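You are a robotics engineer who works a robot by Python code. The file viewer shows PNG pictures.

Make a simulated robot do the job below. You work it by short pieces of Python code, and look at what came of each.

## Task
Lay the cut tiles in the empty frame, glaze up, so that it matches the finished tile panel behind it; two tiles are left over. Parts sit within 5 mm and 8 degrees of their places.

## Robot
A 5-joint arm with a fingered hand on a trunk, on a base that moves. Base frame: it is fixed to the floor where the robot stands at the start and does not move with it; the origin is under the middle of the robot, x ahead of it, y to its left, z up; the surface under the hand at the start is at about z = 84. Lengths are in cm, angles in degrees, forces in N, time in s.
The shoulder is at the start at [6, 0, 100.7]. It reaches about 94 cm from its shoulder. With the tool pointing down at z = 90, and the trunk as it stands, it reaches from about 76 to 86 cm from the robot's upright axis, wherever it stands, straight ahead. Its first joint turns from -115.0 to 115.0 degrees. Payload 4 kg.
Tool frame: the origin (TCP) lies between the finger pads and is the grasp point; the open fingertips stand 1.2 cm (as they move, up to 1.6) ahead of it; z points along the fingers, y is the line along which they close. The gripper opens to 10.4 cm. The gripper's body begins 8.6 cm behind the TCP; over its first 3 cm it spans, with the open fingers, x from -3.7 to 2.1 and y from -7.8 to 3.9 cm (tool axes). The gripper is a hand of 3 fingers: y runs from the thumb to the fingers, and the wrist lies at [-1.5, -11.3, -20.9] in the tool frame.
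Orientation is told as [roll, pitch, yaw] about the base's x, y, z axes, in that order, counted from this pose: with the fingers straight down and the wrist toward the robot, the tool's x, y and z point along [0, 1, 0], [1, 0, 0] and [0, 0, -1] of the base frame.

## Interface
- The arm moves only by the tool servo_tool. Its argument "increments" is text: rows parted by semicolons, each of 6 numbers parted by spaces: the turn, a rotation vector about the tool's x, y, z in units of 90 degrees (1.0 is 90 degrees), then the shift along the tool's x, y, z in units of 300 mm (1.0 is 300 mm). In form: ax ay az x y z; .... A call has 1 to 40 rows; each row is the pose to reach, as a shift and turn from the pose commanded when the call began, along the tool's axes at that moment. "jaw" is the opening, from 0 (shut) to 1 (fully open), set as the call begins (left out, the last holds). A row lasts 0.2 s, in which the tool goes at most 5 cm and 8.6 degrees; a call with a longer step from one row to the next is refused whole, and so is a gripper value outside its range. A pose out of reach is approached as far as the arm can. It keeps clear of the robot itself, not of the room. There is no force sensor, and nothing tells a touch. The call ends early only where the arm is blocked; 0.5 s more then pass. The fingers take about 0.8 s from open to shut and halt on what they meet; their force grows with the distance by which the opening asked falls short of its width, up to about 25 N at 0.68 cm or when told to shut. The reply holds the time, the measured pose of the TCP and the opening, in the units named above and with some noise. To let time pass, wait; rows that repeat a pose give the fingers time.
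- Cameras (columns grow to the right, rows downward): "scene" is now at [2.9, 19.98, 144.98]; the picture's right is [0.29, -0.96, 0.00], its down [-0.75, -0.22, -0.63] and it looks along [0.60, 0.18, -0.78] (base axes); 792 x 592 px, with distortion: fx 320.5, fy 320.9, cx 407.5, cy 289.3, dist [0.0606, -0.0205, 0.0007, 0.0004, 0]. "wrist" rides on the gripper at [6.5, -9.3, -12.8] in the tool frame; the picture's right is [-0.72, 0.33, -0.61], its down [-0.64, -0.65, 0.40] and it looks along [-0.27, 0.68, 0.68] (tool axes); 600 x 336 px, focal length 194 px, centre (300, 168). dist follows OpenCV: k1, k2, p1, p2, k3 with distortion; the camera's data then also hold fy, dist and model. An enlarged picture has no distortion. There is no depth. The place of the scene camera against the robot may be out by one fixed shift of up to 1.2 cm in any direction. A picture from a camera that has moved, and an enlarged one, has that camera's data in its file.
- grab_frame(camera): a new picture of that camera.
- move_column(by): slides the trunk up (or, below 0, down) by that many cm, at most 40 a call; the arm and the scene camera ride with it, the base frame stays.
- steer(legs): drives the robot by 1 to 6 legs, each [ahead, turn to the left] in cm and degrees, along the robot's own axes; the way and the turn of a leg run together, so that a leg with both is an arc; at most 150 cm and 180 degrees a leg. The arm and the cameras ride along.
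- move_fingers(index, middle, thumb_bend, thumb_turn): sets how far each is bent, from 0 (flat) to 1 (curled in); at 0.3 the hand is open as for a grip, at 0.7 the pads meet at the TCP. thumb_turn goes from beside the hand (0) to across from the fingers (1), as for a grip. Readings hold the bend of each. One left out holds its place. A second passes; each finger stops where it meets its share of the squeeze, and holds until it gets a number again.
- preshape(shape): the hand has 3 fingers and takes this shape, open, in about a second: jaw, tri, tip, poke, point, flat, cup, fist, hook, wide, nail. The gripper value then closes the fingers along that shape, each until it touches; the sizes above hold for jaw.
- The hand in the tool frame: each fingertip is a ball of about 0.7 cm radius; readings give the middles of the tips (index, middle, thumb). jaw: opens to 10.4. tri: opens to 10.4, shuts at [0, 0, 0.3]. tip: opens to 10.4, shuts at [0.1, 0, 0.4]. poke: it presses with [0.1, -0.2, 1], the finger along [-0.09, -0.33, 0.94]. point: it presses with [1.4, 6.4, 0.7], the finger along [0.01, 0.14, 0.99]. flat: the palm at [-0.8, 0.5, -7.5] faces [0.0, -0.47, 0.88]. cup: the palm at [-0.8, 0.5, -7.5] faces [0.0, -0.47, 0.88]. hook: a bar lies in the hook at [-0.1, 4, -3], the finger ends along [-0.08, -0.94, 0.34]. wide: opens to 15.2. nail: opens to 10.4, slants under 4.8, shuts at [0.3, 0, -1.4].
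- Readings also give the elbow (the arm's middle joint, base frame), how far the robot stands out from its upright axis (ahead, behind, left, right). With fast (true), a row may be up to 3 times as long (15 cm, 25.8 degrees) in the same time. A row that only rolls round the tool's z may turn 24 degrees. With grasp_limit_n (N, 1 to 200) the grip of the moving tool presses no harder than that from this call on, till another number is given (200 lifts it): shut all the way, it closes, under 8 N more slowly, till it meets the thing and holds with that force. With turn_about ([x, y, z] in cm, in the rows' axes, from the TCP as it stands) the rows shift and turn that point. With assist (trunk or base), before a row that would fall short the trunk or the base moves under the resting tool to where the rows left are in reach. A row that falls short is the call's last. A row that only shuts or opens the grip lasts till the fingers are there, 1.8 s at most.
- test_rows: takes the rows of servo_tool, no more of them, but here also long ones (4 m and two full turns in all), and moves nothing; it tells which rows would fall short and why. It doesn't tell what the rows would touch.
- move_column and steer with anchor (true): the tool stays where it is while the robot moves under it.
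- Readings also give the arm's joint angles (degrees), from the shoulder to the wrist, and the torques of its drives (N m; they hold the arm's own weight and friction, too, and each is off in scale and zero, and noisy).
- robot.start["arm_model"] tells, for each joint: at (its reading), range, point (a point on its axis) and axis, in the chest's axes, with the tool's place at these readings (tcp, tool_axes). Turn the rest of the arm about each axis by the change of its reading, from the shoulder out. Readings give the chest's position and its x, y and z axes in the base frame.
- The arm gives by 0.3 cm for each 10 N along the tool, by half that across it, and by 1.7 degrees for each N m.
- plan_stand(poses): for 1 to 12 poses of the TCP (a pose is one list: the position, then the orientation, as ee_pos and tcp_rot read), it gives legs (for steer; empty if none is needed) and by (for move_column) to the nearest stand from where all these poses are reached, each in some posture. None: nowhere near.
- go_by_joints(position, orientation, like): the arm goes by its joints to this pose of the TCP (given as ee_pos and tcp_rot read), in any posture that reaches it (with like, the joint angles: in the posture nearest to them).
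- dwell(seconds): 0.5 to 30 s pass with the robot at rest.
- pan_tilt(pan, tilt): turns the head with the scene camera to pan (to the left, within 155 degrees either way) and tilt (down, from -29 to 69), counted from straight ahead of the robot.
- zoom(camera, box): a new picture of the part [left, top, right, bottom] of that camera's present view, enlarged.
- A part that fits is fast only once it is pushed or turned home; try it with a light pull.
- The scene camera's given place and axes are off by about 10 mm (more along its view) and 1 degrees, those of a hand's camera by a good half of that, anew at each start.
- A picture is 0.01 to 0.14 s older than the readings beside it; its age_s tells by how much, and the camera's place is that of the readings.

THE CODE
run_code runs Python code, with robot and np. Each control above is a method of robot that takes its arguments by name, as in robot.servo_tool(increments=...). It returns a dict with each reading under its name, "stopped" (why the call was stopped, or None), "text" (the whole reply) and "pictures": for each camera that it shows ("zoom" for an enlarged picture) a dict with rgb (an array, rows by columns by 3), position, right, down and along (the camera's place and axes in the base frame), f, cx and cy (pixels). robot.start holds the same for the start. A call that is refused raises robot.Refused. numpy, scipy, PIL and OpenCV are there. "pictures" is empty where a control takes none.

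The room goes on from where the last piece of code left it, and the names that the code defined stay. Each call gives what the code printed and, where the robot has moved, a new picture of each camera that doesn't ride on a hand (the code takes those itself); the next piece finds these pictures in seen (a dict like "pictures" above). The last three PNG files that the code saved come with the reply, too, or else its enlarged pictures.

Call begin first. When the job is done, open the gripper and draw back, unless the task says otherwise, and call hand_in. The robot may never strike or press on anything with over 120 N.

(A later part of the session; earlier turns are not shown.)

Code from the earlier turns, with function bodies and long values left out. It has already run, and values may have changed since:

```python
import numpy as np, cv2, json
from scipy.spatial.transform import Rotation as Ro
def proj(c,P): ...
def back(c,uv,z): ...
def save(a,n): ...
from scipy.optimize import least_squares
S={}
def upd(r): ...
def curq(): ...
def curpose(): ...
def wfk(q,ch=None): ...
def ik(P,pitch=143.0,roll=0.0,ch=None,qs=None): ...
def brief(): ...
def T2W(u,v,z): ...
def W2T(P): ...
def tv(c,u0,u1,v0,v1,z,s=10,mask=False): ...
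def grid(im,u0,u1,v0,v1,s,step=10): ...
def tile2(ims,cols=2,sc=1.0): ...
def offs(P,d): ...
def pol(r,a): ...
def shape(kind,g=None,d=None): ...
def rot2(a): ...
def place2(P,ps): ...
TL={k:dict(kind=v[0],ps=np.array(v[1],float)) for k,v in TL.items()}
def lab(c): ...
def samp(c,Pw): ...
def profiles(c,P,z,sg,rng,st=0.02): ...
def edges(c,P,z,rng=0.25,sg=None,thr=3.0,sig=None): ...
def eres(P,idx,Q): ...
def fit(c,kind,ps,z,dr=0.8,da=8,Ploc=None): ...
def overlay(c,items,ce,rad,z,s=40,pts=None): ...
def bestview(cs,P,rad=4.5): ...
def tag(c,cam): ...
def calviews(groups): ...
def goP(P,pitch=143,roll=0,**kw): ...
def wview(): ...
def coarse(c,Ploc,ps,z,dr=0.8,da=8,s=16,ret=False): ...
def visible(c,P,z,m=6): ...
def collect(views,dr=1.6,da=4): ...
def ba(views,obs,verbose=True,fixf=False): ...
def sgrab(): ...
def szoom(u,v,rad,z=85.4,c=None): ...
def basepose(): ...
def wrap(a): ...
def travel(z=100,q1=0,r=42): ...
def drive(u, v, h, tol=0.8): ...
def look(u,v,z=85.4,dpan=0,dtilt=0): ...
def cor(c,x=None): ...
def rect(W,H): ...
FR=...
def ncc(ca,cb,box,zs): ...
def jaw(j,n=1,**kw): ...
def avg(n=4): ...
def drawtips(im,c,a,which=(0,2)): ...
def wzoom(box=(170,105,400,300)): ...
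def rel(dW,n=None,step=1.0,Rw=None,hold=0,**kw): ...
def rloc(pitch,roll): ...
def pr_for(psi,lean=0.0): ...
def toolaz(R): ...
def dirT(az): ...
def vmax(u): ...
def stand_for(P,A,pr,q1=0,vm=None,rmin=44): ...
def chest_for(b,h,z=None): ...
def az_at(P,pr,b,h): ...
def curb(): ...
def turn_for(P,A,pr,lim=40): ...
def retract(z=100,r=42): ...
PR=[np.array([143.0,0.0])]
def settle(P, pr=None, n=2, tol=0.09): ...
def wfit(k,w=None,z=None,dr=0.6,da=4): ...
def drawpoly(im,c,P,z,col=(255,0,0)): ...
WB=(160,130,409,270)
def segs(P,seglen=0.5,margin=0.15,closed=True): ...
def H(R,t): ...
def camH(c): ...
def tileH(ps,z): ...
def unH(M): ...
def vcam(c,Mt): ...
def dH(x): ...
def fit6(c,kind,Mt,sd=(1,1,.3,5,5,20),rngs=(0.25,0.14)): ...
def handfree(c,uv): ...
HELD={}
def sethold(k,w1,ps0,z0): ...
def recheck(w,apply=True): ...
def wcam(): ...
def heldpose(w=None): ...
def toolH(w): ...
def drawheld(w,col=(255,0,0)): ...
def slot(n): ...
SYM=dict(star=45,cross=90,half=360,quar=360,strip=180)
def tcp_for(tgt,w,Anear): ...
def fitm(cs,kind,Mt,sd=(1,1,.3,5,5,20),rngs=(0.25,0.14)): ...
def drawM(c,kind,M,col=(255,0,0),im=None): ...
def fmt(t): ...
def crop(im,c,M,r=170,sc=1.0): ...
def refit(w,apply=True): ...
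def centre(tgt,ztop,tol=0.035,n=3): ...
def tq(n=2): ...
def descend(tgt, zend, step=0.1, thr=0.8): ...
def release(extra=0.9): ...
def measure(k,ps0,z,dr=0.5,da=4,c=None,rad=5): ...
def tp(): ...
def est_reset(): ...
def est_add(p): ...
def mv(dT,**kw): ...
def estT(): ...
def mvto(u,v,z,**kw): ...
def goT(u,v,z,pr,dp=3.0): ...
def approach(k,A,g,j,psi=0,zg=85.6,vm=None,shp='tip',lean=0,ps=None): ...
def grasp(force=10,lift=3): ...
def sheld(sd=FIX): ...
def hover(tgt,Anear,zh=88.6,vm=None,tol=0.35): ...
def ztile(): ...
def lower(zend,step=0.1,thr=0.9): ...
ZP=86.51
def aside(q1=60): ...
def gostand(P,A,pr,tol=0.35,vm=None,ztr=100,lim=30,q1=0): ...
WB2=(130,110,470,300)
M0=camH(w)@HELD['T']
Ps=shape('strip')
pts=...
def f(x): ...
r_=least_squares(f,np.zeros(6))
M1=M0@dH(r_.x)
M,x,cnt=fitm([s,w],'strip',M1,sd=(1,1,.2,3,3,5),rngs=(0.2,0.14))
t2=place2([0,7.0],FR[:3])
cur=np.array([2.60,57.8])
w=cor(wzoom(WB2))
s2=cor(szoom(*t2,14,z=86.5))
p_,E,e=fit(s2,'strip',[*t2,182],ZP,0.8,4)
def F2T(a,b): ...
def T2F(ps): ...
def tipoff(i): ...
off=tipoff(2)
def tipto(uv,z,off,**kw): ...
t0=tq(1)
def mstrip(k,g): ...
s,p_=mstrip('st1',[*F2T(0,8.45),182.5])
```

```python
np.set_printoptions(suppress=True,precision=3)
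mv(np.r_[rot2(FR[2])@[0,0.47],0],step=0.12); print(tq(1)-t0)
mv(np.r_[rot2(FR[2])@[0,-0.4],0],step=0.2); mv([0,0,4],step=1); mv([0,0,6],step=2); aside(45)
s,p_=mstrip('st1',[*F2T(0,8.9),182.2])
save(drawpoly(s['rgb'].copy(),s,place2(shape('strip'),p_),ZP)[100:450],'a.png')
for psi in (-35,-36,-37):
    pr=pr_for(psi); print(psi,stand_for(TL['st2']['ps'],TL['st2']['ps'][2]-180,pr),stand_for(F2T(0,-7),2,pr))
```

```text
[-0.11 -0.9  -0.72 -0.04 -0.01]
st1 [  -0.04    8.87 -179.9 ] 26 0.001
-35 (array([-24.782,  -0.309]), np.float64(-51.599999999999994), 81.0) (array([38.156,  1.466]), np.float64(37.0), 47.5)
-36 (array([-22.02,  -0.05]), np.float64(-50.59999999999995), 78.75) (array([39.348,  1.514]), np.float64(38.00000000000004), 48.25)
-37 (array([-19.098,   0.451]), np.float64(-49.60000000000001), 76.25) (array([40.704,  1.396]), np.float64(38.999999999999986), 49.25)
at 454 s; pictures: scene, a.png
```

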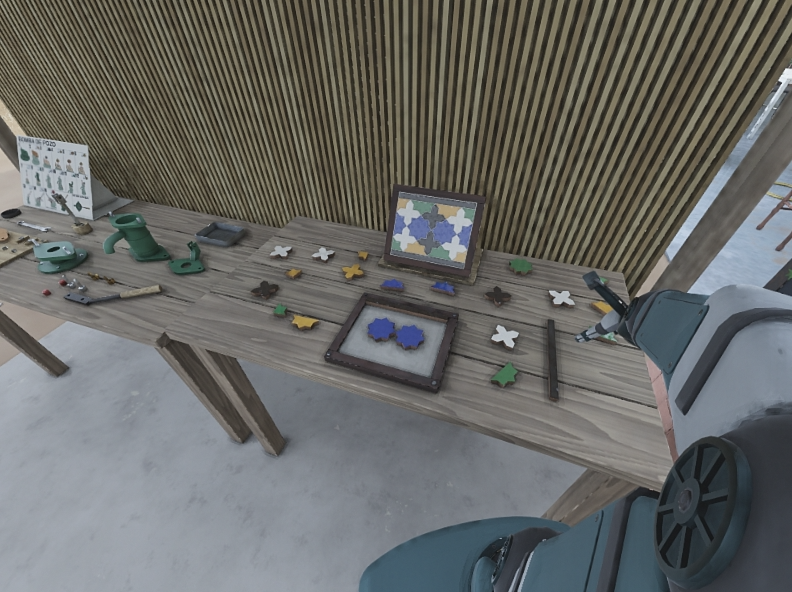

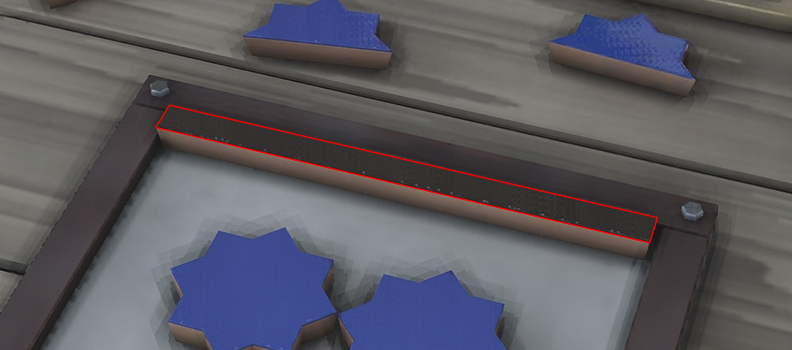

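```python
k='st2'; s=cor(szoom(*TL[k]['ps'][:2],13)); p_,E,e=fit(s,'strip',TL[k]['ps'],85.35,0.4,1); print(p_,len(E),e); TL[k]['ps']=p_; ps=p_
im=approach(k,ps[2]-180,(0,0),0.3,psi=-36,zg=85.5); brief()
im2=grasp(force=6,lift=3); save(np.hstack([im,im2]),'a.png')
```

```text
[41.074 56.542 93.342] 52 0.014522873141979739
stand [-21.7  -0.1] -51.3 az err 0.24
wrist sees [-0.01  0.01 -0.15] [23] tool az 0.06
t 476.7 ee [69.76, -0.07, 88.51] [33.3, 0.1, -50.6] gap 2.95 q [-0.7 55.5 68.5  8.  47.6] base [-12.64, 17.75, -15.0] chz 105.73 stop None
closed gap 1.31 z 85.45 moved [ 0.1  -0.25  0.44] [18] tips [0.04, 1.41, 0.48] [0.04, -1.29, 0.34]
refit [-0.11  0.08  0.29] [14] free [ 0.49 -0.13 -0.16  4.99  1.66 -0.51] [24]
gap 1.31
at 487 s; pictures: scene, a.png
```

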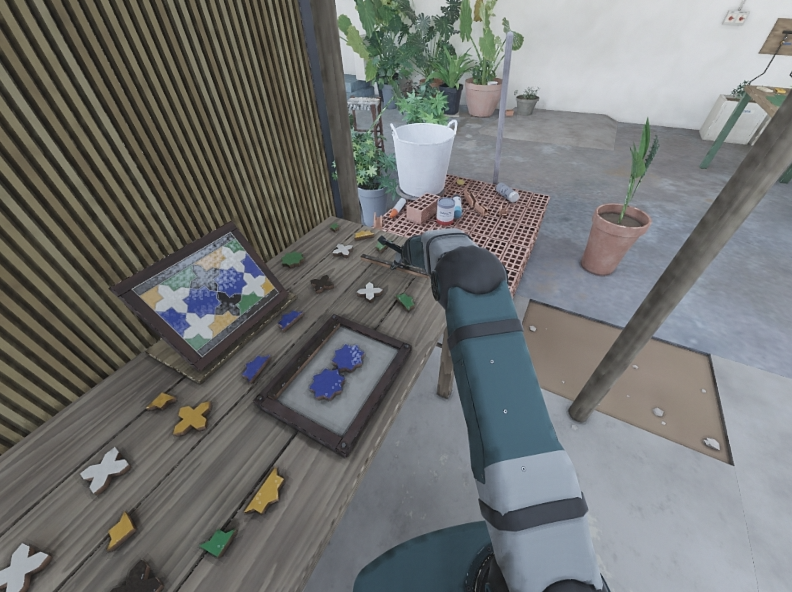

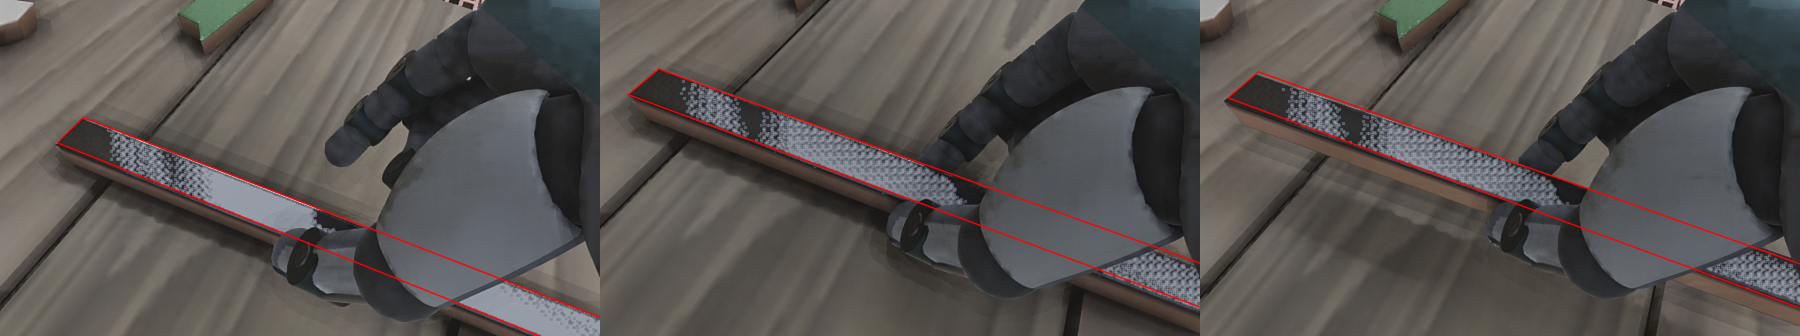

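```python
tgt=np.r_[F2T(0,-6.7),FR[2]]
ps_s,ps_w,im,cnt=hover(tgt,0,zh=89.0); print(tgt); brief()
def stripfit():
    s=cor(szoom(*tgt[:2],14,z=87)); w=cor(wzoom(WB2)); M0=camH(w)@HELD['T']; best=None
    for ty in (-8,-6,-4,-2,0,2,4,6,8):
        M,x,cnt=fitm([s,w],'strip',M0@dH(np.array([0,0,0,0,ty,0.])),sd=(1,1,.2,3,3,2),rngs=(0.3,0.2,0.14))
        if best is None or sum(cnt)>sum(best[1]): best=(M,cnt)
    M,cnt=best; print(fmt(unH(M)),cnt); return M,tile2([drawM(s,'strip',M),drawM(w,'strip',M)])
M,im=stripfit(); save(im,'a.png')
```

```text
to [ 3.39 42.22] 1.2
stand [39.4  0.6] 36.5 az err 0.0
refit [-0.    0.01  2.85] [10] free [ 0.06  0.18  0.18 -6.39  1.62 -1.2 ] [22]
held: wrist [   3.12   42.39 -175.15] 89.1 [-0.4  0.1] scene [   3.27   42.47 -174.69] 89.04 [15]
[ 3.096 42.343  1.996]
t 509.3 ee [36.11, 22.03, 89.18] [33.0, 0.1, 37.2] gap 1.23 q [ -0.6  18.6 137.  -23.5  47.3] base [23.78, -31.13, 72.5] chz 105.81 stop None
[   2.39   42.33 -176.33] z 88.97 tilt [-1.2 -7.9] [29, 21]
at 509 s; pictures: scene, a.png
```

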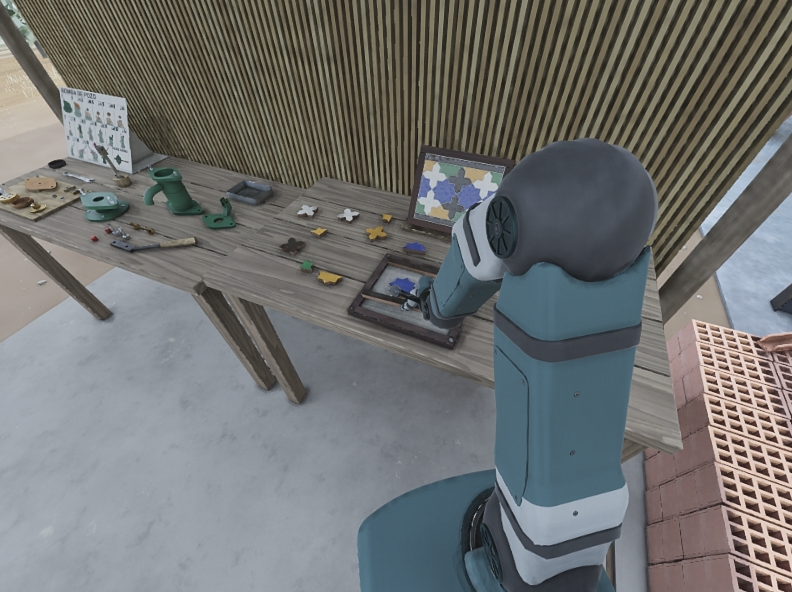

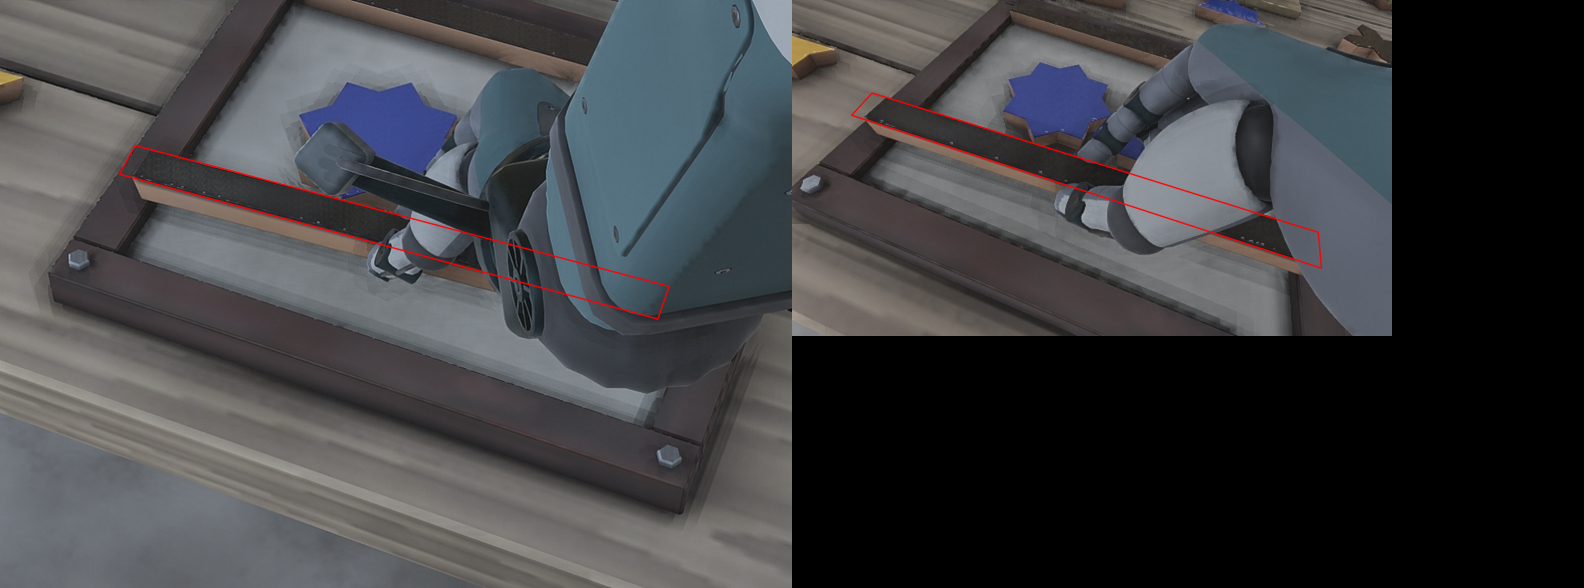

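```python
s=cor(szoom(*tgt[:2],14,z=87)); w=cor(wzoom(WB2)); M0=camH(w)@HELD['T']
pts=[(s,[11.95,0.8,-.08],(133,177)),(s,[11.95,-0.8,0],(146,150)),(s,[11.78,0.63,-1.4],(141,197)),(w,[11.95,0.8,-.08],(73,119)),(w,[11.95,-0.8,0],(90,98)),(w,[11.78,.63,-1.4],(80,133)),(w,[-9,0.8,-.08],(503,259))]
def f(x):
    Mx=M0@dH(x); e=[proj(c,Mx[:3,:3]@np.array(P)+Mx[:3,3])-uv for c,P,uv in pts]; e[-1]=np.array([e[-1]@[-0.31,0.95]])
    return np.concatenate(e+[x[:3]/[0.3,0.1,0.1],[x[3]/3]])
r_=least_squares(f,np.zeros(6)); M1=M0@dH(r_.x); print(r_.x.round(2),r_.fun.round(1),fmt(unH(M1)))
M,x,cnt=fitm([s,w],'strip',M1,sd=(.1,1,.1,3,2,2),rngs=(0.2,0.14)); print(fmt(unH(M)),cnt,T2F(unH(M)[0]))
save(tile2([drawM(s,'strip',M)[100:400,80:580],drawM(w,'strip',M)]),'a.png')
```

```text
[ 0.11  0.03 -0.1   1.43  1.68 -1.3 ] [-1.3  0.1  2.1  1.  -0.1 -0.3 -3.9 -0.9  0.5 -0.3  2.9 -0.  -0.3  0.4
  0.3 -1.   0.5] [   3.01   42.36 -176.42] z 89.00 tilt [-2.1  1.4]
[   3.     42.33 -177.03] z 89.05 tilt [-2.4 -7.8] [24, 20] [  -0.1     -6.706 -179.025]
at 509 s; pictures: a.png
```

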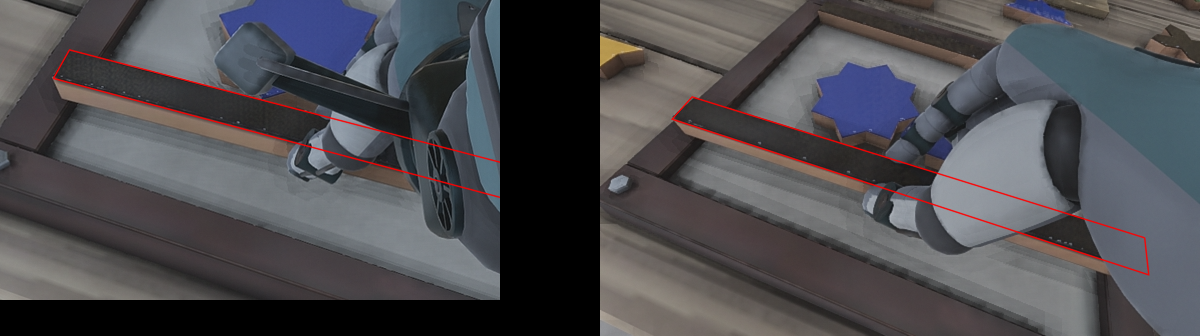

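```python
mv([0.09,0,87.7-ztile()],step=0.4)
hit=lower(86.45,step=0.15,thr=1.2)
w=cor(wzoom(WB2)); print(round(ztile(),2))
if ztile()<86.7:
    release(0.6); mv([0,0,3],step=0.8); mv([0,0,5],step=1.5)
    w2=cor(wzoom(WB2)); s,p_=mstrip('st2',[*F2T(0,-6.7),183]); TL['st2']['z']=ZP
    save(tile2([w['rgb'],drawpoly(s['rgb'].copy(),s,place2(shape('strip'),p_),ZP)[120:480],w2['rgb']],3),'a.png')
else: save(w['rgb'],'a.png')
```

```text
lower [(87.57, 0.0, 0.2, -0.02), (87.42, 0.2, 0.1, -0.01), (87.28, 0.1, 0.1, 0.01), (87.13, -0.1, 0.3, -0.02), (86.97, -0.1, 0.4, 0.0), (86.84, 0.1, 0.3, -0.01), (86.68, -0.4, 0.5, 0.0), (86.54, -0.4, 0.4, 0.02), (86.45, -0.2, 0.5, 0.01)] False
86.45
st2 [  -0.12   -6.66 -179.25] 33 0.006
at 525 s; pictures: scene
```

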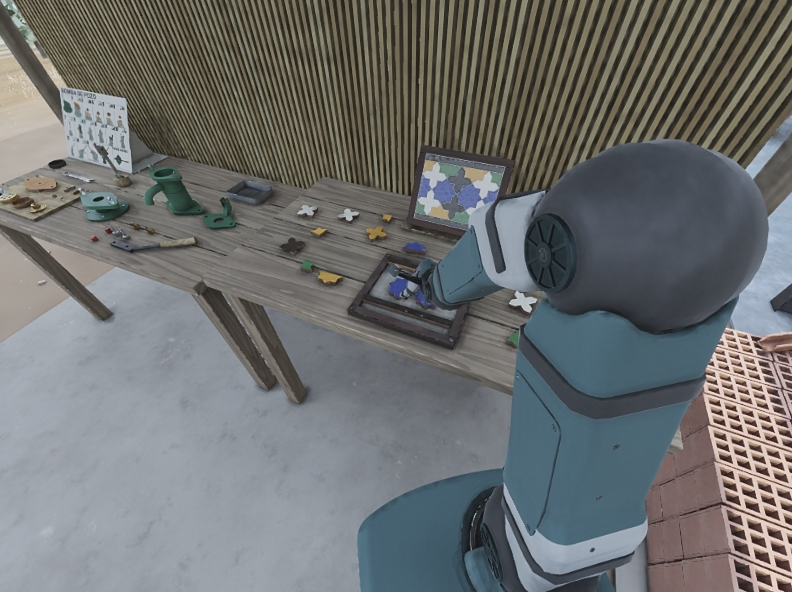

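```python
jaw(0.76,n=2); off=tipoff(0); print(off)
tipto(F2T(0.1,-4.7),estT()[2],off); tipto(F2T(0.1,-4.7),88,off,step=1.5); tipto(F2T(0.1,-4.7),86.5,off,step=0.5); t0=tq(1)
tipto(F2T(0.1,-7.0),86.5,off,step=0.2); print(tq(1)-t0)
s,p_=mstrip('st2',[*F2T(0,-8.45),182.5])
b=T2F(p_)[1]
if -8.8<b<-8.1:
    mv(np.r_[rot2(FR[2])@[0,-8.95-b],0],step=0.12); print(tq(1)-t0)
mv(np.r_[rot2(FR[2])@[0,0.4],0],step=0.2); mv([0,0,4],step=1); mv([0,0,6],step=2); aside(45)
s,p_=mstrip('st2',[*F2T(0,-8.9),182.2])
def frameview(z=ZP,s=30):
    look(*FR[:2]); c=cor(szoom(*FR[:2],15,z=86.5))
    im=tv(c,FR[0]-15,FR[0]+15,FR[1]-13,FR[1]+13,z,s); return im,c
im,c=frameview(); save(im,'a.png')
```

```text
[-0.346  4.634 -0.328]
[-0.04  0.92  0.33 -0.01 -0.02]
st2 [  -0.29   -8.52 -179.07] 23 0.022
[-0.05  1.17  0.5   0.02 -0.01]
st2 [  -0.1    -8.82 -179.87] 49 0.027
at 544 s; pictures: scene, a.png
```

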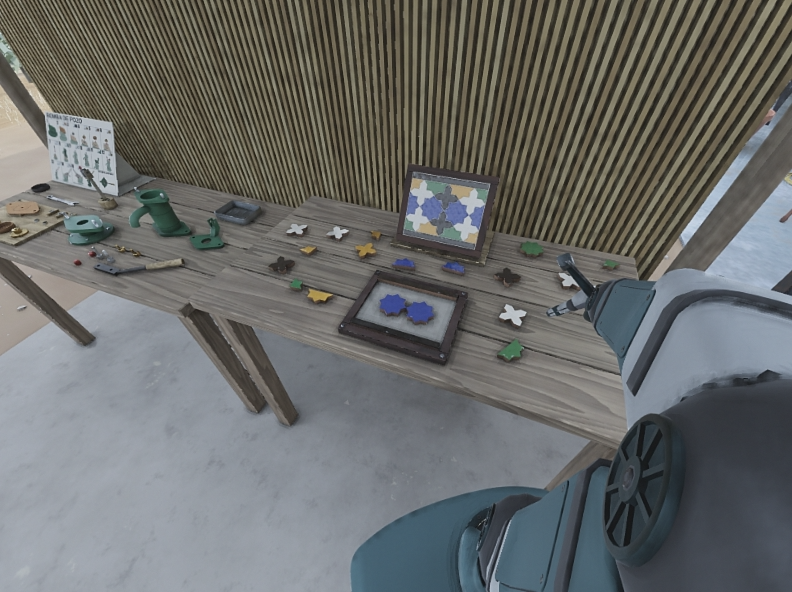

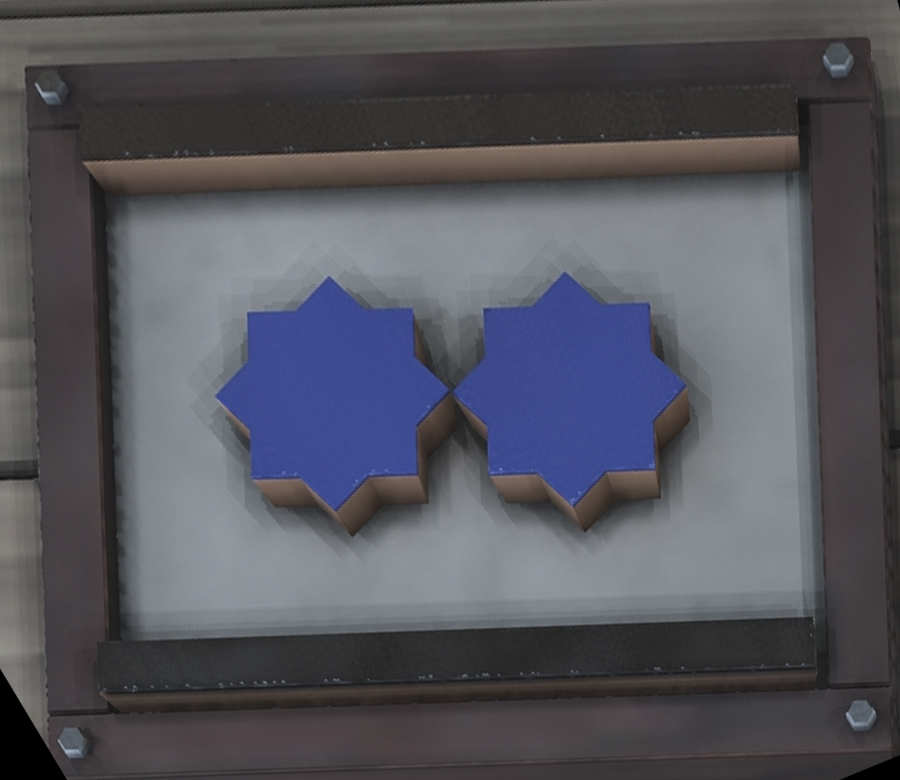

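```python
pr=PR[0]; P=F2T(0,-6.3)-off[:2]; goT(*P,95,pr); mvto(*P,88,step=1.5); mvto(*P,86.5,step=0.5); t0=tq(1)
tipto(F2T(0,-7.58),86.5,off,step=0.15); print(tq(1)-t0)
mv(np.r_[rot2(FR[2])@[0,0.4],0],step=0.2); mv([0,0,4],step=1); mv([0,0,6],step=2); aside(45)
s,p_=mstrip('st2',[*F2T(0,-8.9),182.2])
k='yh1'; ps=TL[k]['ps']
im=approach(k,wrap(ps[2]+90),(1.42,-1.46),0.42,shp='jaw',zg=85.62); brief()
im2=grasp(force=6,lift=3); print(S['fingertips']); save(np.hstack([im,im2]),'a.png')
```

```text
[-0.03  0.83  0.41  0.11  0.02]
st2 [   0.38   -9.05 -179.99] 49 0.026
stand [-18.6  -5.3] -0.0 az err 0.03
wrist sees [ 0.11 -0.01  0.18] [22] tool az 0.04
t 582.2 ee [22.21, 45.7, 88.93] [0.0, 0.2, 40.7] gap 4.37 q [ -4.8  12.9 135.4  -5.2   0. ] base [-15.17, 12.02, 35.7] chz 105.76 stop None
closed gap 2.15 z 85.63 moved [ 0.09 -0.06  1.71] [14] tips [0.64, 1.77, 0.48] [-0.02, -1.9, 0.27]
refit [ 0.05  0.01 -0.8 ] [14] free [ 0.05 -0.07  0.06 -1.17  0.14  0.64] [14]
gap 2.14
[[0.64, 1.77, 0.48], [-1.1, 1.91, 0.39], [-0.02, -1.9, 0.27]]
at 592 s; pictures: scene, a.png
```

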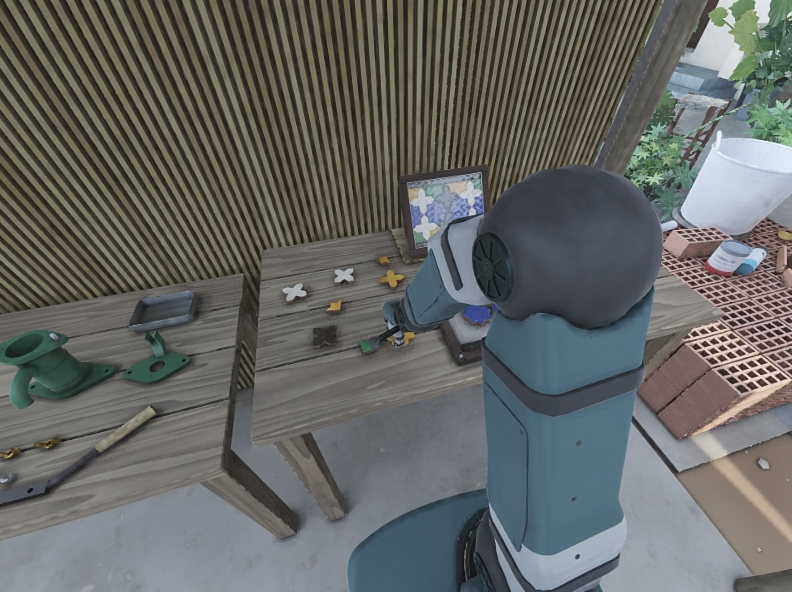

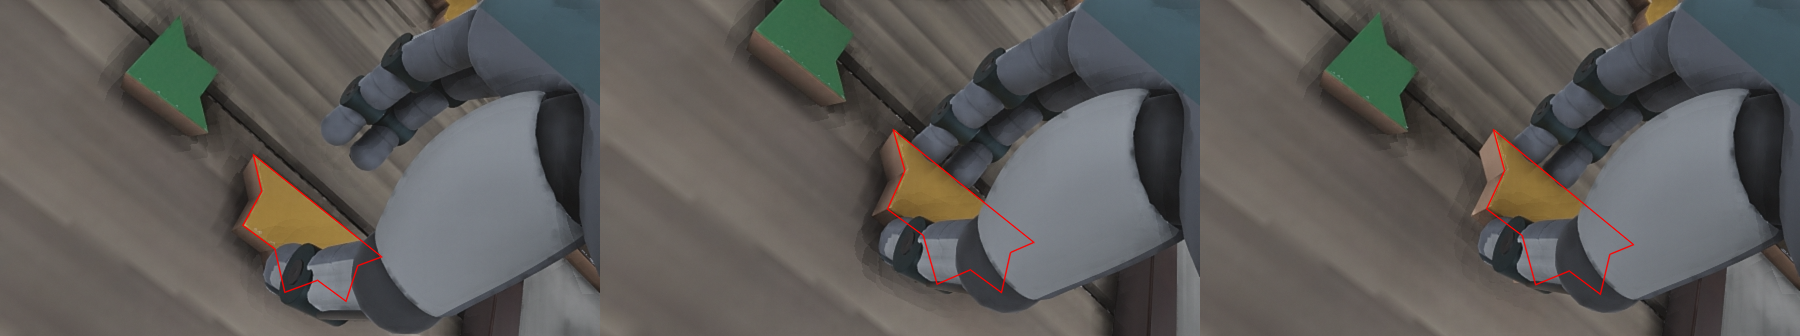

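```python
tgt=slot('hTR')
ps_s,ps_w,im,cnt=hover(tgt,2,zh=88.3); print(tgt); brief()
save(im,'a.png')
```

```text
to [ 5.07 55.88] 1.1
stand [7.6 1.4] 0.8 az err 0.01
refit [ 0.02  0.08 -1.43] [11] free [ 0.06 -0.17  0.08 -3.52  0.29  1.89] [13]
held: wrist [  6.7   57.16 -89.32] 88.36 [-0.1 -0.2] scene [  6.73  57.13 -89.97] 88.32 [26]
[  6.593  57.198 -88.004]
t 610.5 ee [48.21, 28.66, 88.64] [-0.2, -0.3, 37.2] gap 2.18 q [ -0.1  18.3 127.8  -3.3  -0.3] base [5.72, -5.13, 37.0] chz 105.78 stop None
at 611 s; pictures: scene, a.png
```

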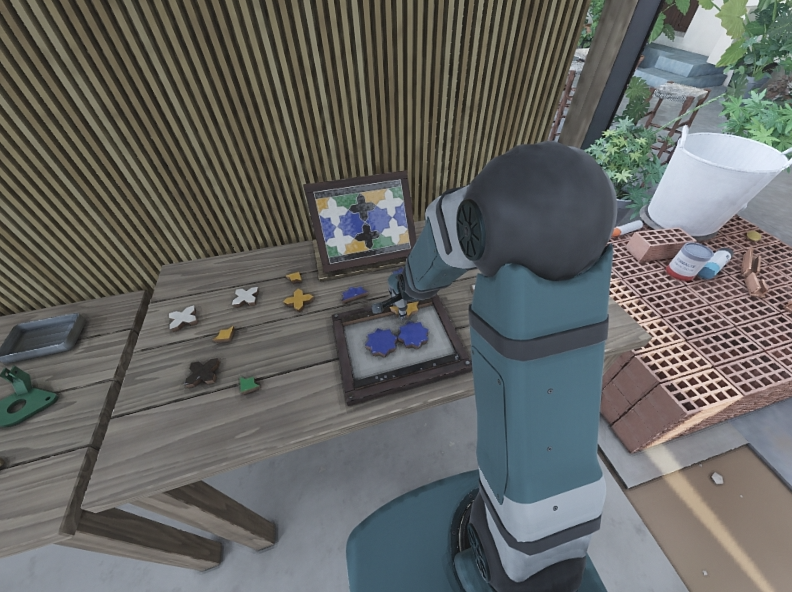

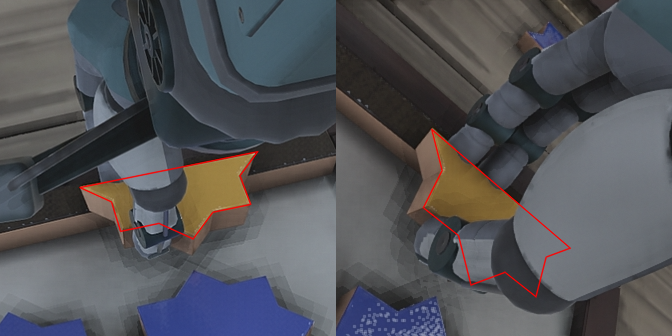

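```python
def fitg(cs,kind,M0,g,sd=(1,1,.04,5,5,5),rngs=(0.25,0.14,0.1),gl=0.0):
    Tg=H(np.eye(3),[g[0],g[1],-0.15]); Ti=np.linalg.inv(Tg); P=shape(kind); x=np.zeros(6)
    MM=lambda x: M0@Tg@dH(x)@Ti
    for rng in rngs:
        ob=[]
        for c in cs:
            v=vcam(c,MM(x)); E=edges(v,P,0.0,rng)
            if len(E)==0: continue
            uv=proj(v,T2W(E[:,1],E[:,2],0))
            if c['cam']=='wrist': m=handfree(c,uv); E=E[m]; uv=uv[m]
            if len(E): ob.append((c,E[:,0],uv))
        def f(x):
            e=np.concatenate([eres(P,i,W2T(back(vcam(c,MM(x)),uv,0))) for c,i,uv in ob])/0.03
            return np.r_[np.sign(e)*np.sqrt(np.log1p(e*e)),x/np.array(sd)]
        s=least_squares(f,x); x=s.x
    ok=np.abs(s.fun[:-6])<1.1; cnt=[]; r=0
    for c,i,uv in ob: cnt.append(int(ok[r:r+len(i)].sum())); r+=len(i)
    M=MM(x); pg=W2T((M@Tg)[:3,3]); n=M[:3,2]; ax=np.cross(n,[0,0,1]); Rl=Ro.from_rotvec(ax).as_matrix()@M[:3,:3]
    yaw=unH(H(Rl,[0,0,0]))[0][2]; ps_=np.r_[pg[:2]-rot2(yaw)@np.array(g[:2]),yaw]
    return M,ps_,unH(M)[2],cnt
def sheld():
    kind=TL[HELD['k']]['kind']; z=ztile(); g=HELD['g']
    w=cor(wzoom(WB)); Mw=camH(w)@HELD['T']
    Mw,pw,tw,cw=fitg([w],kind,Mw,g)
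    s=cor(szoom(*pw[:2],5,z=z)); M0=tileH(pw,z)@H(np.eye(3),[g[0],g[1],-.15])@H(tileH(pw,z)[:3,:3].T@Mw[:3,:3],[0,0,0])@H(np.eye(3),[-g[0],-g[1],.15])
    M,ps_,ts,cs=fitg([s],kind,M0,g,sd=(1,1,.001,1.0,1.0,3))
    print('held z %.2f: wrist'%z,pw.round(2),tw.round(1),cw,'scene',ps_.round(2),ts.round(1),cs)
    return ps_,pw,tile2([crop(drawM(s,kind,M),s,M,168),crop(drawM(w,kind,Mw),w,Mw,168)]),cs[0]
HELD['g']=(1.42,-1.46)
ps_s,ps_w,im,cnt=sheld()
mv(np.r_[tgt[:2]-ps_s[:2]+[0,-0.05],0]); mv([0,0,88.0-ztile()])
ps_s,ps_w,im,cnt=sheld(); save(im,'a.png'); print(T2F(ps_s))
```

```text
held z 88.32: wrist [  6.57  57.23 -87.23] [ 3.5 -0.2] [13] scene [  6.69  57.19 -88.09] [2.6 0.3] [29]
held z 87.99: wrist [  6.59  57.16 -87.34] [ 3.6 -0.1] [13] scene [  6.56  57.12 -87.96] [2.8 0.4] [27]
[  3.979   7.944 -89.953]
at 612 s; pictures: scene, a.png
```

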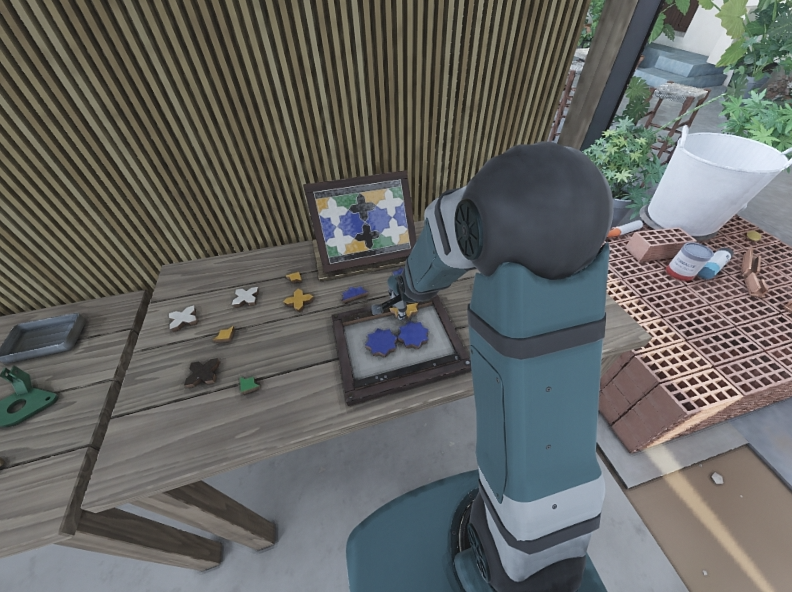

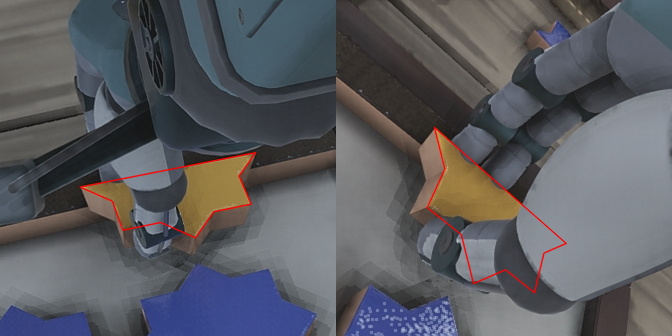

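```python
hit=lower(87.0,step=0.1,thr=0.9); zc=ztile()
if hit: mv([0,0,0.15])
w=cor(wzoom(WB))
release(0.6); mv([0,0,3],step=0.8); mv([0,0,6],step=2); aside(45)
def result(k,sl,c=None):
    tgt=slot(sl) if isinstance(sl,str) else sl; z=ZP if isinstance(sl,str) else 85.35
    p_,s,fr,e,x6=measure(k,tgt,z,dr=0.7,da=6,c=c); d=rot2(-FR[2])@(p_[:2]-tgt[:2]); sym=SYM[TL[k]['kind']]
    TL[k].update(ps=p_,z=z,slot=sl if isinstance(sl,str) else None)
    print(k,'error',d.round(2),round((p_[2]-tgt[2]+sym/2)%sym-sym/2,1),'edges',round(fr,2),round(e,3),'tilt',x6[3:5].round(1))
    P=place2(shape(TL[k]['kind']),tgt)
    return overlay(s,[P],P.mean(0),5.6,z,30)
im=result('yh1','hTR'); im2,c=frameview(s=20); save(tile2([im,w['rgb'],im2],3),'a.png')
```

```text
lower [(87.89, -0.1, 0.1, 0.01), (87.76, -0.6, 0.1, 0.01), (87.66, -0.0, 0.2, 0.01), (87.56, 2.2, 1.7, 0.34)] True
yh1 error [-0.01 -0.22] -0.9 edges 1.0 0.007 tilt [0.3 0.3]
at 626 s; pictures: scene, a.png
```

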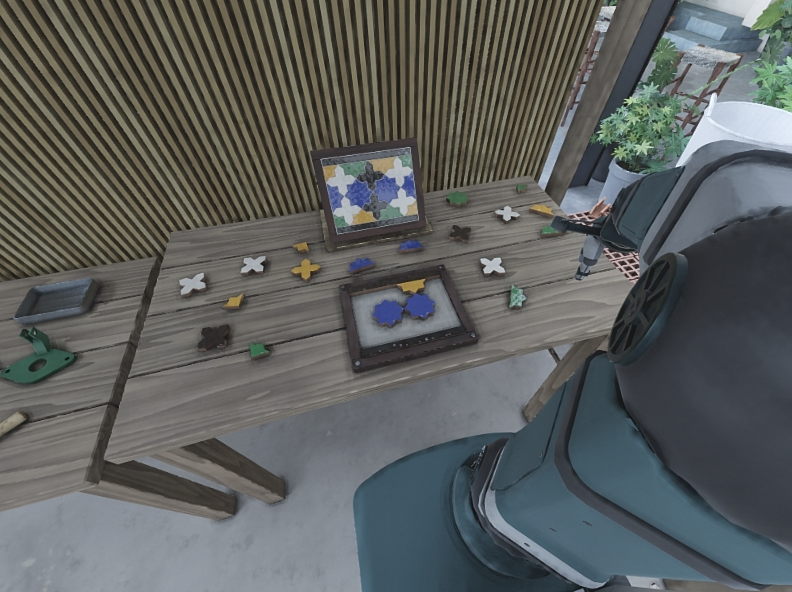

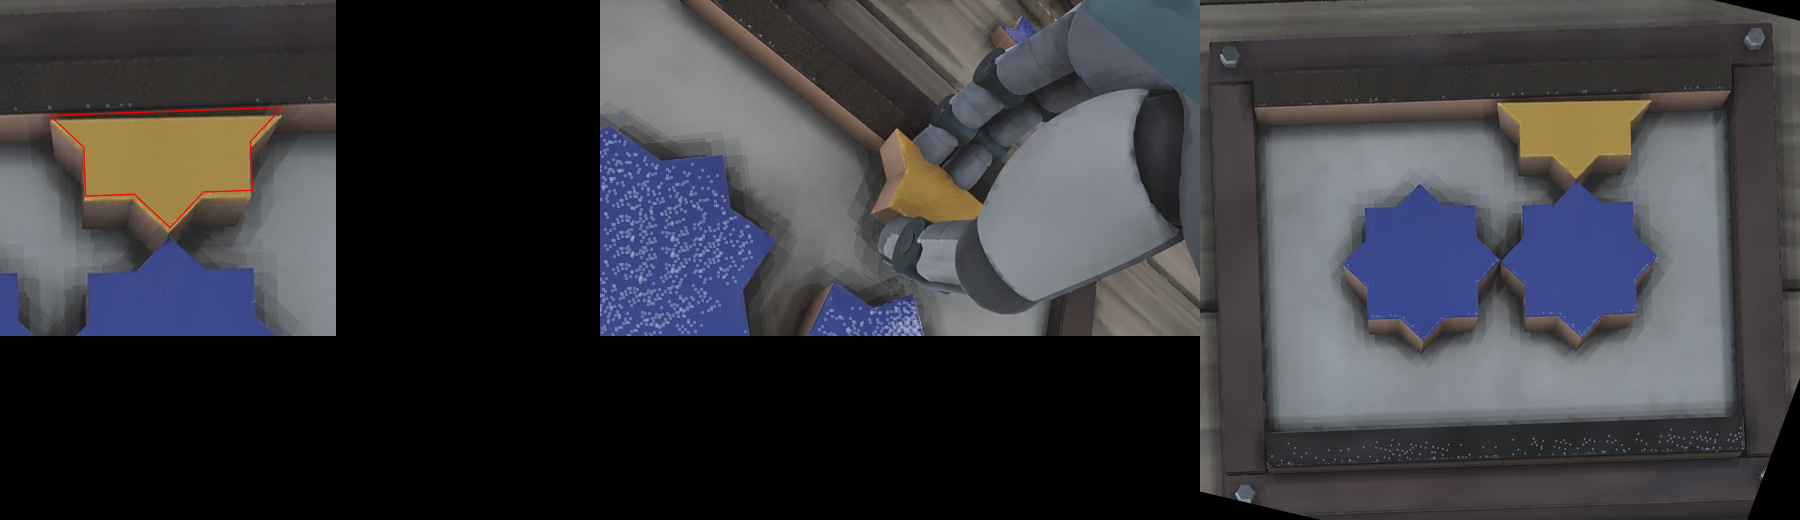

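```python
def centroid(P):
    Q=np.roll(P,-1,0); cr=P[:,0]*Q[:,1]-Q[:,0]*P[:,1]; return ((P+Q)*cr[:,None]).sum(0)/(3*cr.sum())
print(centroid(shape('quar',d=0.13)),centroid(shape('half',d=0.13)))
def pick(k,A,g,j,force=6,**kw):
    im=approach(k,A,g,j,**kw); im2=grasp(force=force,lift=3); HELD['g']=tuple(g)
    if S['finger_gap']<1.0: raise Exception('nothing held')
    return cv2.resize(np.hstack([im,im2]),None,fx=0.6,fy=0.6,interpolation=cv2.INTER_AREA)
def hover(tgt,Anear,zh=88.6,vm=None,tol=0.35):
    pr=HELD['pr']; kind=TL[HELD['k']]['kind']
    w=cor(wzoom(WB)); M,pw,tw,cw=fitg([w],kind,camH(w)@HELD['T'],HELD['g'])
    Mt=toolH(w); A=toolaz(Mt[:3,:3]); sym=SYM[kind]; da=tgt[2]-pw[2]; da+=sym*np.round((Anear-A-da)/sym)
    P=tgt[:2]+rot2(da)@(W2T(Mt[:3,3])[:2]-pw[:2]); A=A+da; print('to',P.round(2),round(A,1),'tilt',tw.round(1),cw)
    if estT()[2]<93: mv([0,0,94-estT()[2]],step=1.5)
    gostand(P,A,pr,vm=vm,tol=tol)
    goT(*P,95,pr); mvto(*P,zh+2+HELD['dz'],step=1.5); mvto(*P,zh+HELD['dz'],step=1.0)
    look(*tgt[:2]); return sheld()
def align(tgt,ps_s,z,n=2,tol=0.06):
    mv(np.r_[tgt[:2]-ps_s[:2],0]); mv([0,0,z-ztile()],step=0.4)
    for i in range(n):
        ps_s,ps_w,im,cnt=sheld(); d=tgt[:2]-ps_s[:2]
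        if np.linalg.norm(ps_s[:2]-ps_w[:2])>0.4: raise Exception('cameras disagree')
        if np.linalg.norm(d)<tol: break
        mv(np.r_[d*0.9,0])
    return ps_s,im
def aim(sl,da=0,db=0):
    t=slot(sl); t[:2]+=rot2(FR[2])@[da,db]; return t
k='gq1'; ps=TL[k]['ps']
im=pick(k,wrap(ps[2]-45),(2.03,0),0.42,zg=85.65); save(im,'a.png')
tgt=aim('qBL',0,0); ps_s,ps_w,im,cnt=hover(tgt,2,zh=88.4); ps_s,im=align(tgt,ps_s,88.0); print(T2F(ps_s)); save(im,'b.png')
```

```text
[ 2.06 -0.  ] [1.485 0.   ]
stand [-23.5  -3.2] 6.4 az err -0.3
wrist sees [ 0.07 -0.03 -0.15] [18] tool az -0.18
closed gap 2.33 z 85.66 moved [-0.12 -0.21  0.67] [15] tips [0.02, 1.68, 0.43] [-0.01, -2.07, 0.36]
refit [-0.01  0.01 -0.24] [15] free [ 0.13  0.   -0.21  1.23 -0.91  0.55] [15]
gap 2.33
to [-7.45 42.34] 0.2 tilt [ 1.7 -2.1] [14]
stand [-6.  -7.6] -0.0 az err -0.27
held z 88.39: wrist [-8.94 40.72 46.69] [ 1.6 -0.8] [13] scene [-8.95 40.99 45.06] [ 2. -1.] [11]
held z 88.00: wrist [-8.91 40.33 44.7 ] [ 1.3 -1.2] [13] scene [-8.86 40.46 44.68] [ 1.2 -0.8] [10]
held z 88.03: wrist [-8.89 40.44 44.61] [ 1.3 -1.3] [13] scene [-8.84 40.57 44.67] [ 1.2 -0.9] [11]
[-11.986  -8.052  42.677]
at 673 s; pictures: scene, a.png, b.png
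```

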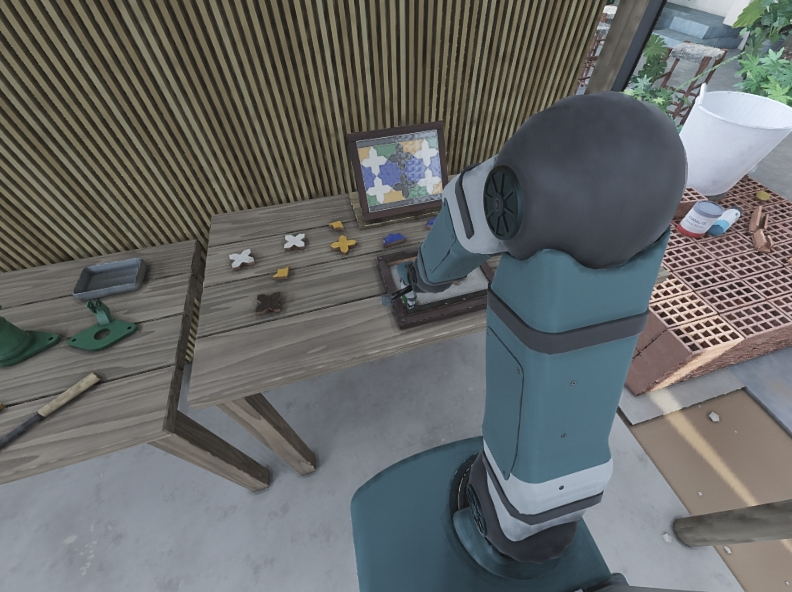

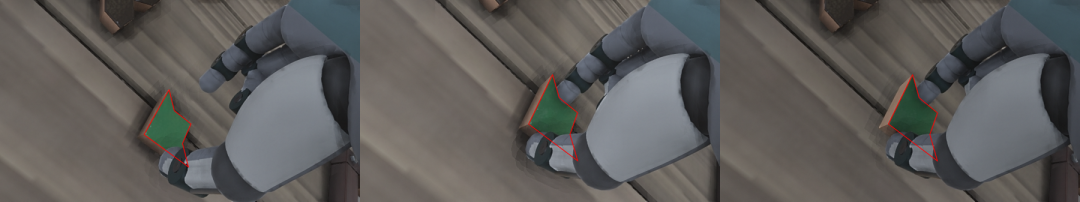

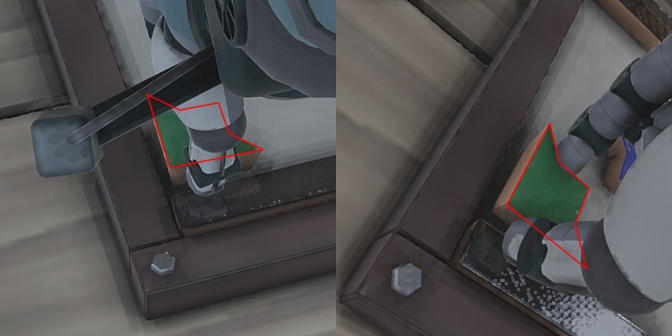

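```python
def yawfix(d):
    q=curq(); pr0=[q[1]+q[2]+q[3],q[4]]; R=rloc(*pr0)[1]
    psi=np.degrees(np.arctan2(R[1,1],R[0,1])); lean=np.degrees(np.arcsin(R[2,1])); pr1=pr_for(psi+d,lean)
    p=wfk(q)[0]; q2,ok=ik(p,*pr1); Rw=wfk(q2)[1]@wfk(q)[1].T
    mv([0,0,0],Rw=Rw)
def yawerr(tgt,ps_):
    sym=SYM[TL[HELD['k']]['kind']]; return (tgt[2]-ps_[2]+sym/2)%sym-sym/2
def drop(zmin=87.3,extra=0.6):
    hit=lower(zmin,step=0.1,thr=0.9)
    if hit: mv([0,0,0.13])
    z=ztile(); release(extra); mv([0,0,3],step=0.8); mv([0,0,6],step=2); return z
yawfix(yawerr(tgt,ps_s)); ps_s,ps_w,im,cnt=sheld(); d=tgt[:2]-(0.6*ps_s[:2]+0.4*ps_w[:2]); print(d)
if np.linalg.norm(d)>0.06: mv(np.r_[d,0])
drop(); aside(45)
save(tile2([result('gq1','qBL'),frameview(s=14)[0]]),'a.png')
```

```text
held z 88.02: wrist [-8.89 40.43 47.11] [-0.3 -1.1] [13] scene [-8.9  40.7  45.02] [-0.7 -1.9] [10]
[0.01 0.01]
lower [(87.93, -0.2, 0.1, -0.0), (87.82, -0.1, 0.1, -0.0), (87.72, -0.2, 0.1, -0.02), (87.63, -0.6, 0.1, 0.01), (87.53, 0.6, 0.8, 0.09), (87.43, 1.5, 1.2, 0.15)] True
gq1 error [0.47 0.38] 0.9 edges 1.0 0.012 tilt [-0.1  0.9]
at 690 s; pictures: scene, a.png
```

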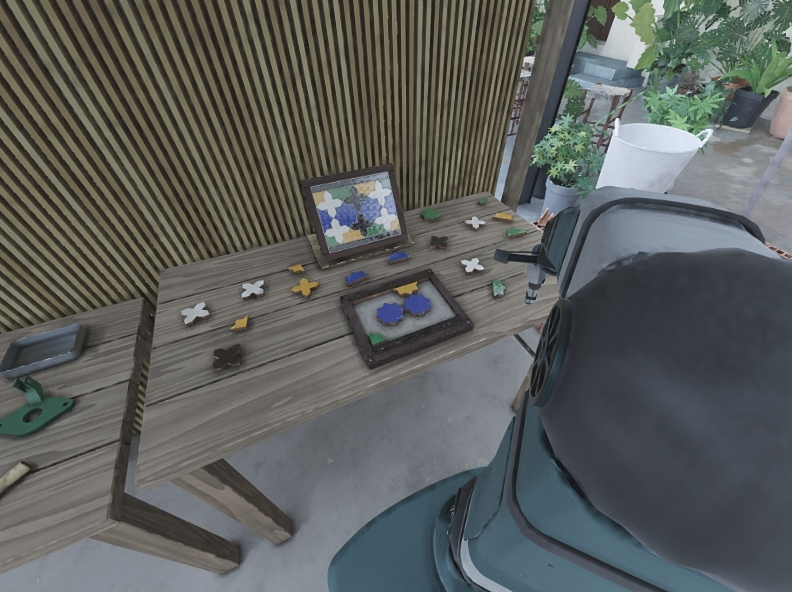

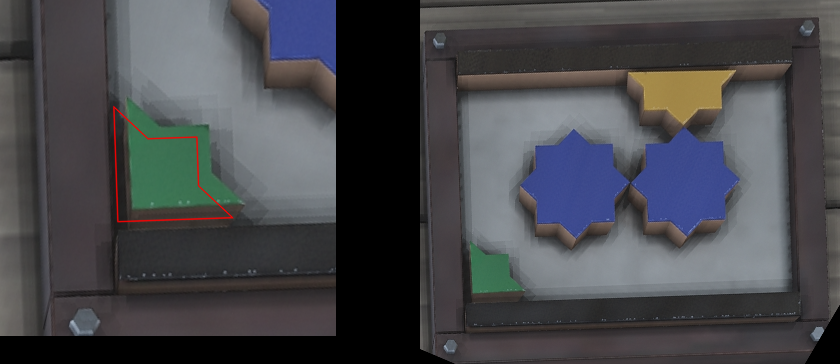

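```python
r=upd(robot.preshape(shape='poke')); jaw(0.0,n=3); print(S['fingertips'],S['bend'])
a=avg(1); w=cor(wzoom(WB)); im1=drawtips(w['rgb'].copy(),w,a,(0,1,2))
jaw(1.0,n=3); print(S['fingertips'],S['bend'])
PR[0]=pr_for(0); goT(-10,40,96,PR[0]); look(-10,40,96)
a=avg(1); w=cor(wzoom(WB)); s=cor(szoom(-10,40,6,z=98))
save(tile2([im1,drawtips(w['rgb'].copy(),w,a,(0,1,2)),drawtips(s['rgb'].copy(),s,a,(0,1,2))[100:436,100:700]],3),'a.png')
```

```text
[[0.17, 0.14, 0.31], [-0.85, -0.38, -4.7], [0.52, -0.22, -4.09]] [0.71, 0.93, 1.0, 1.0]
[[0.17, 0.14, 0.31], [-0.85, -0.38, -4.7], [0.52, -0.22, -4.09]] [0.71, 0.93, 1.0, 1.0]
at 705 s; pictures: scene, a.png
```

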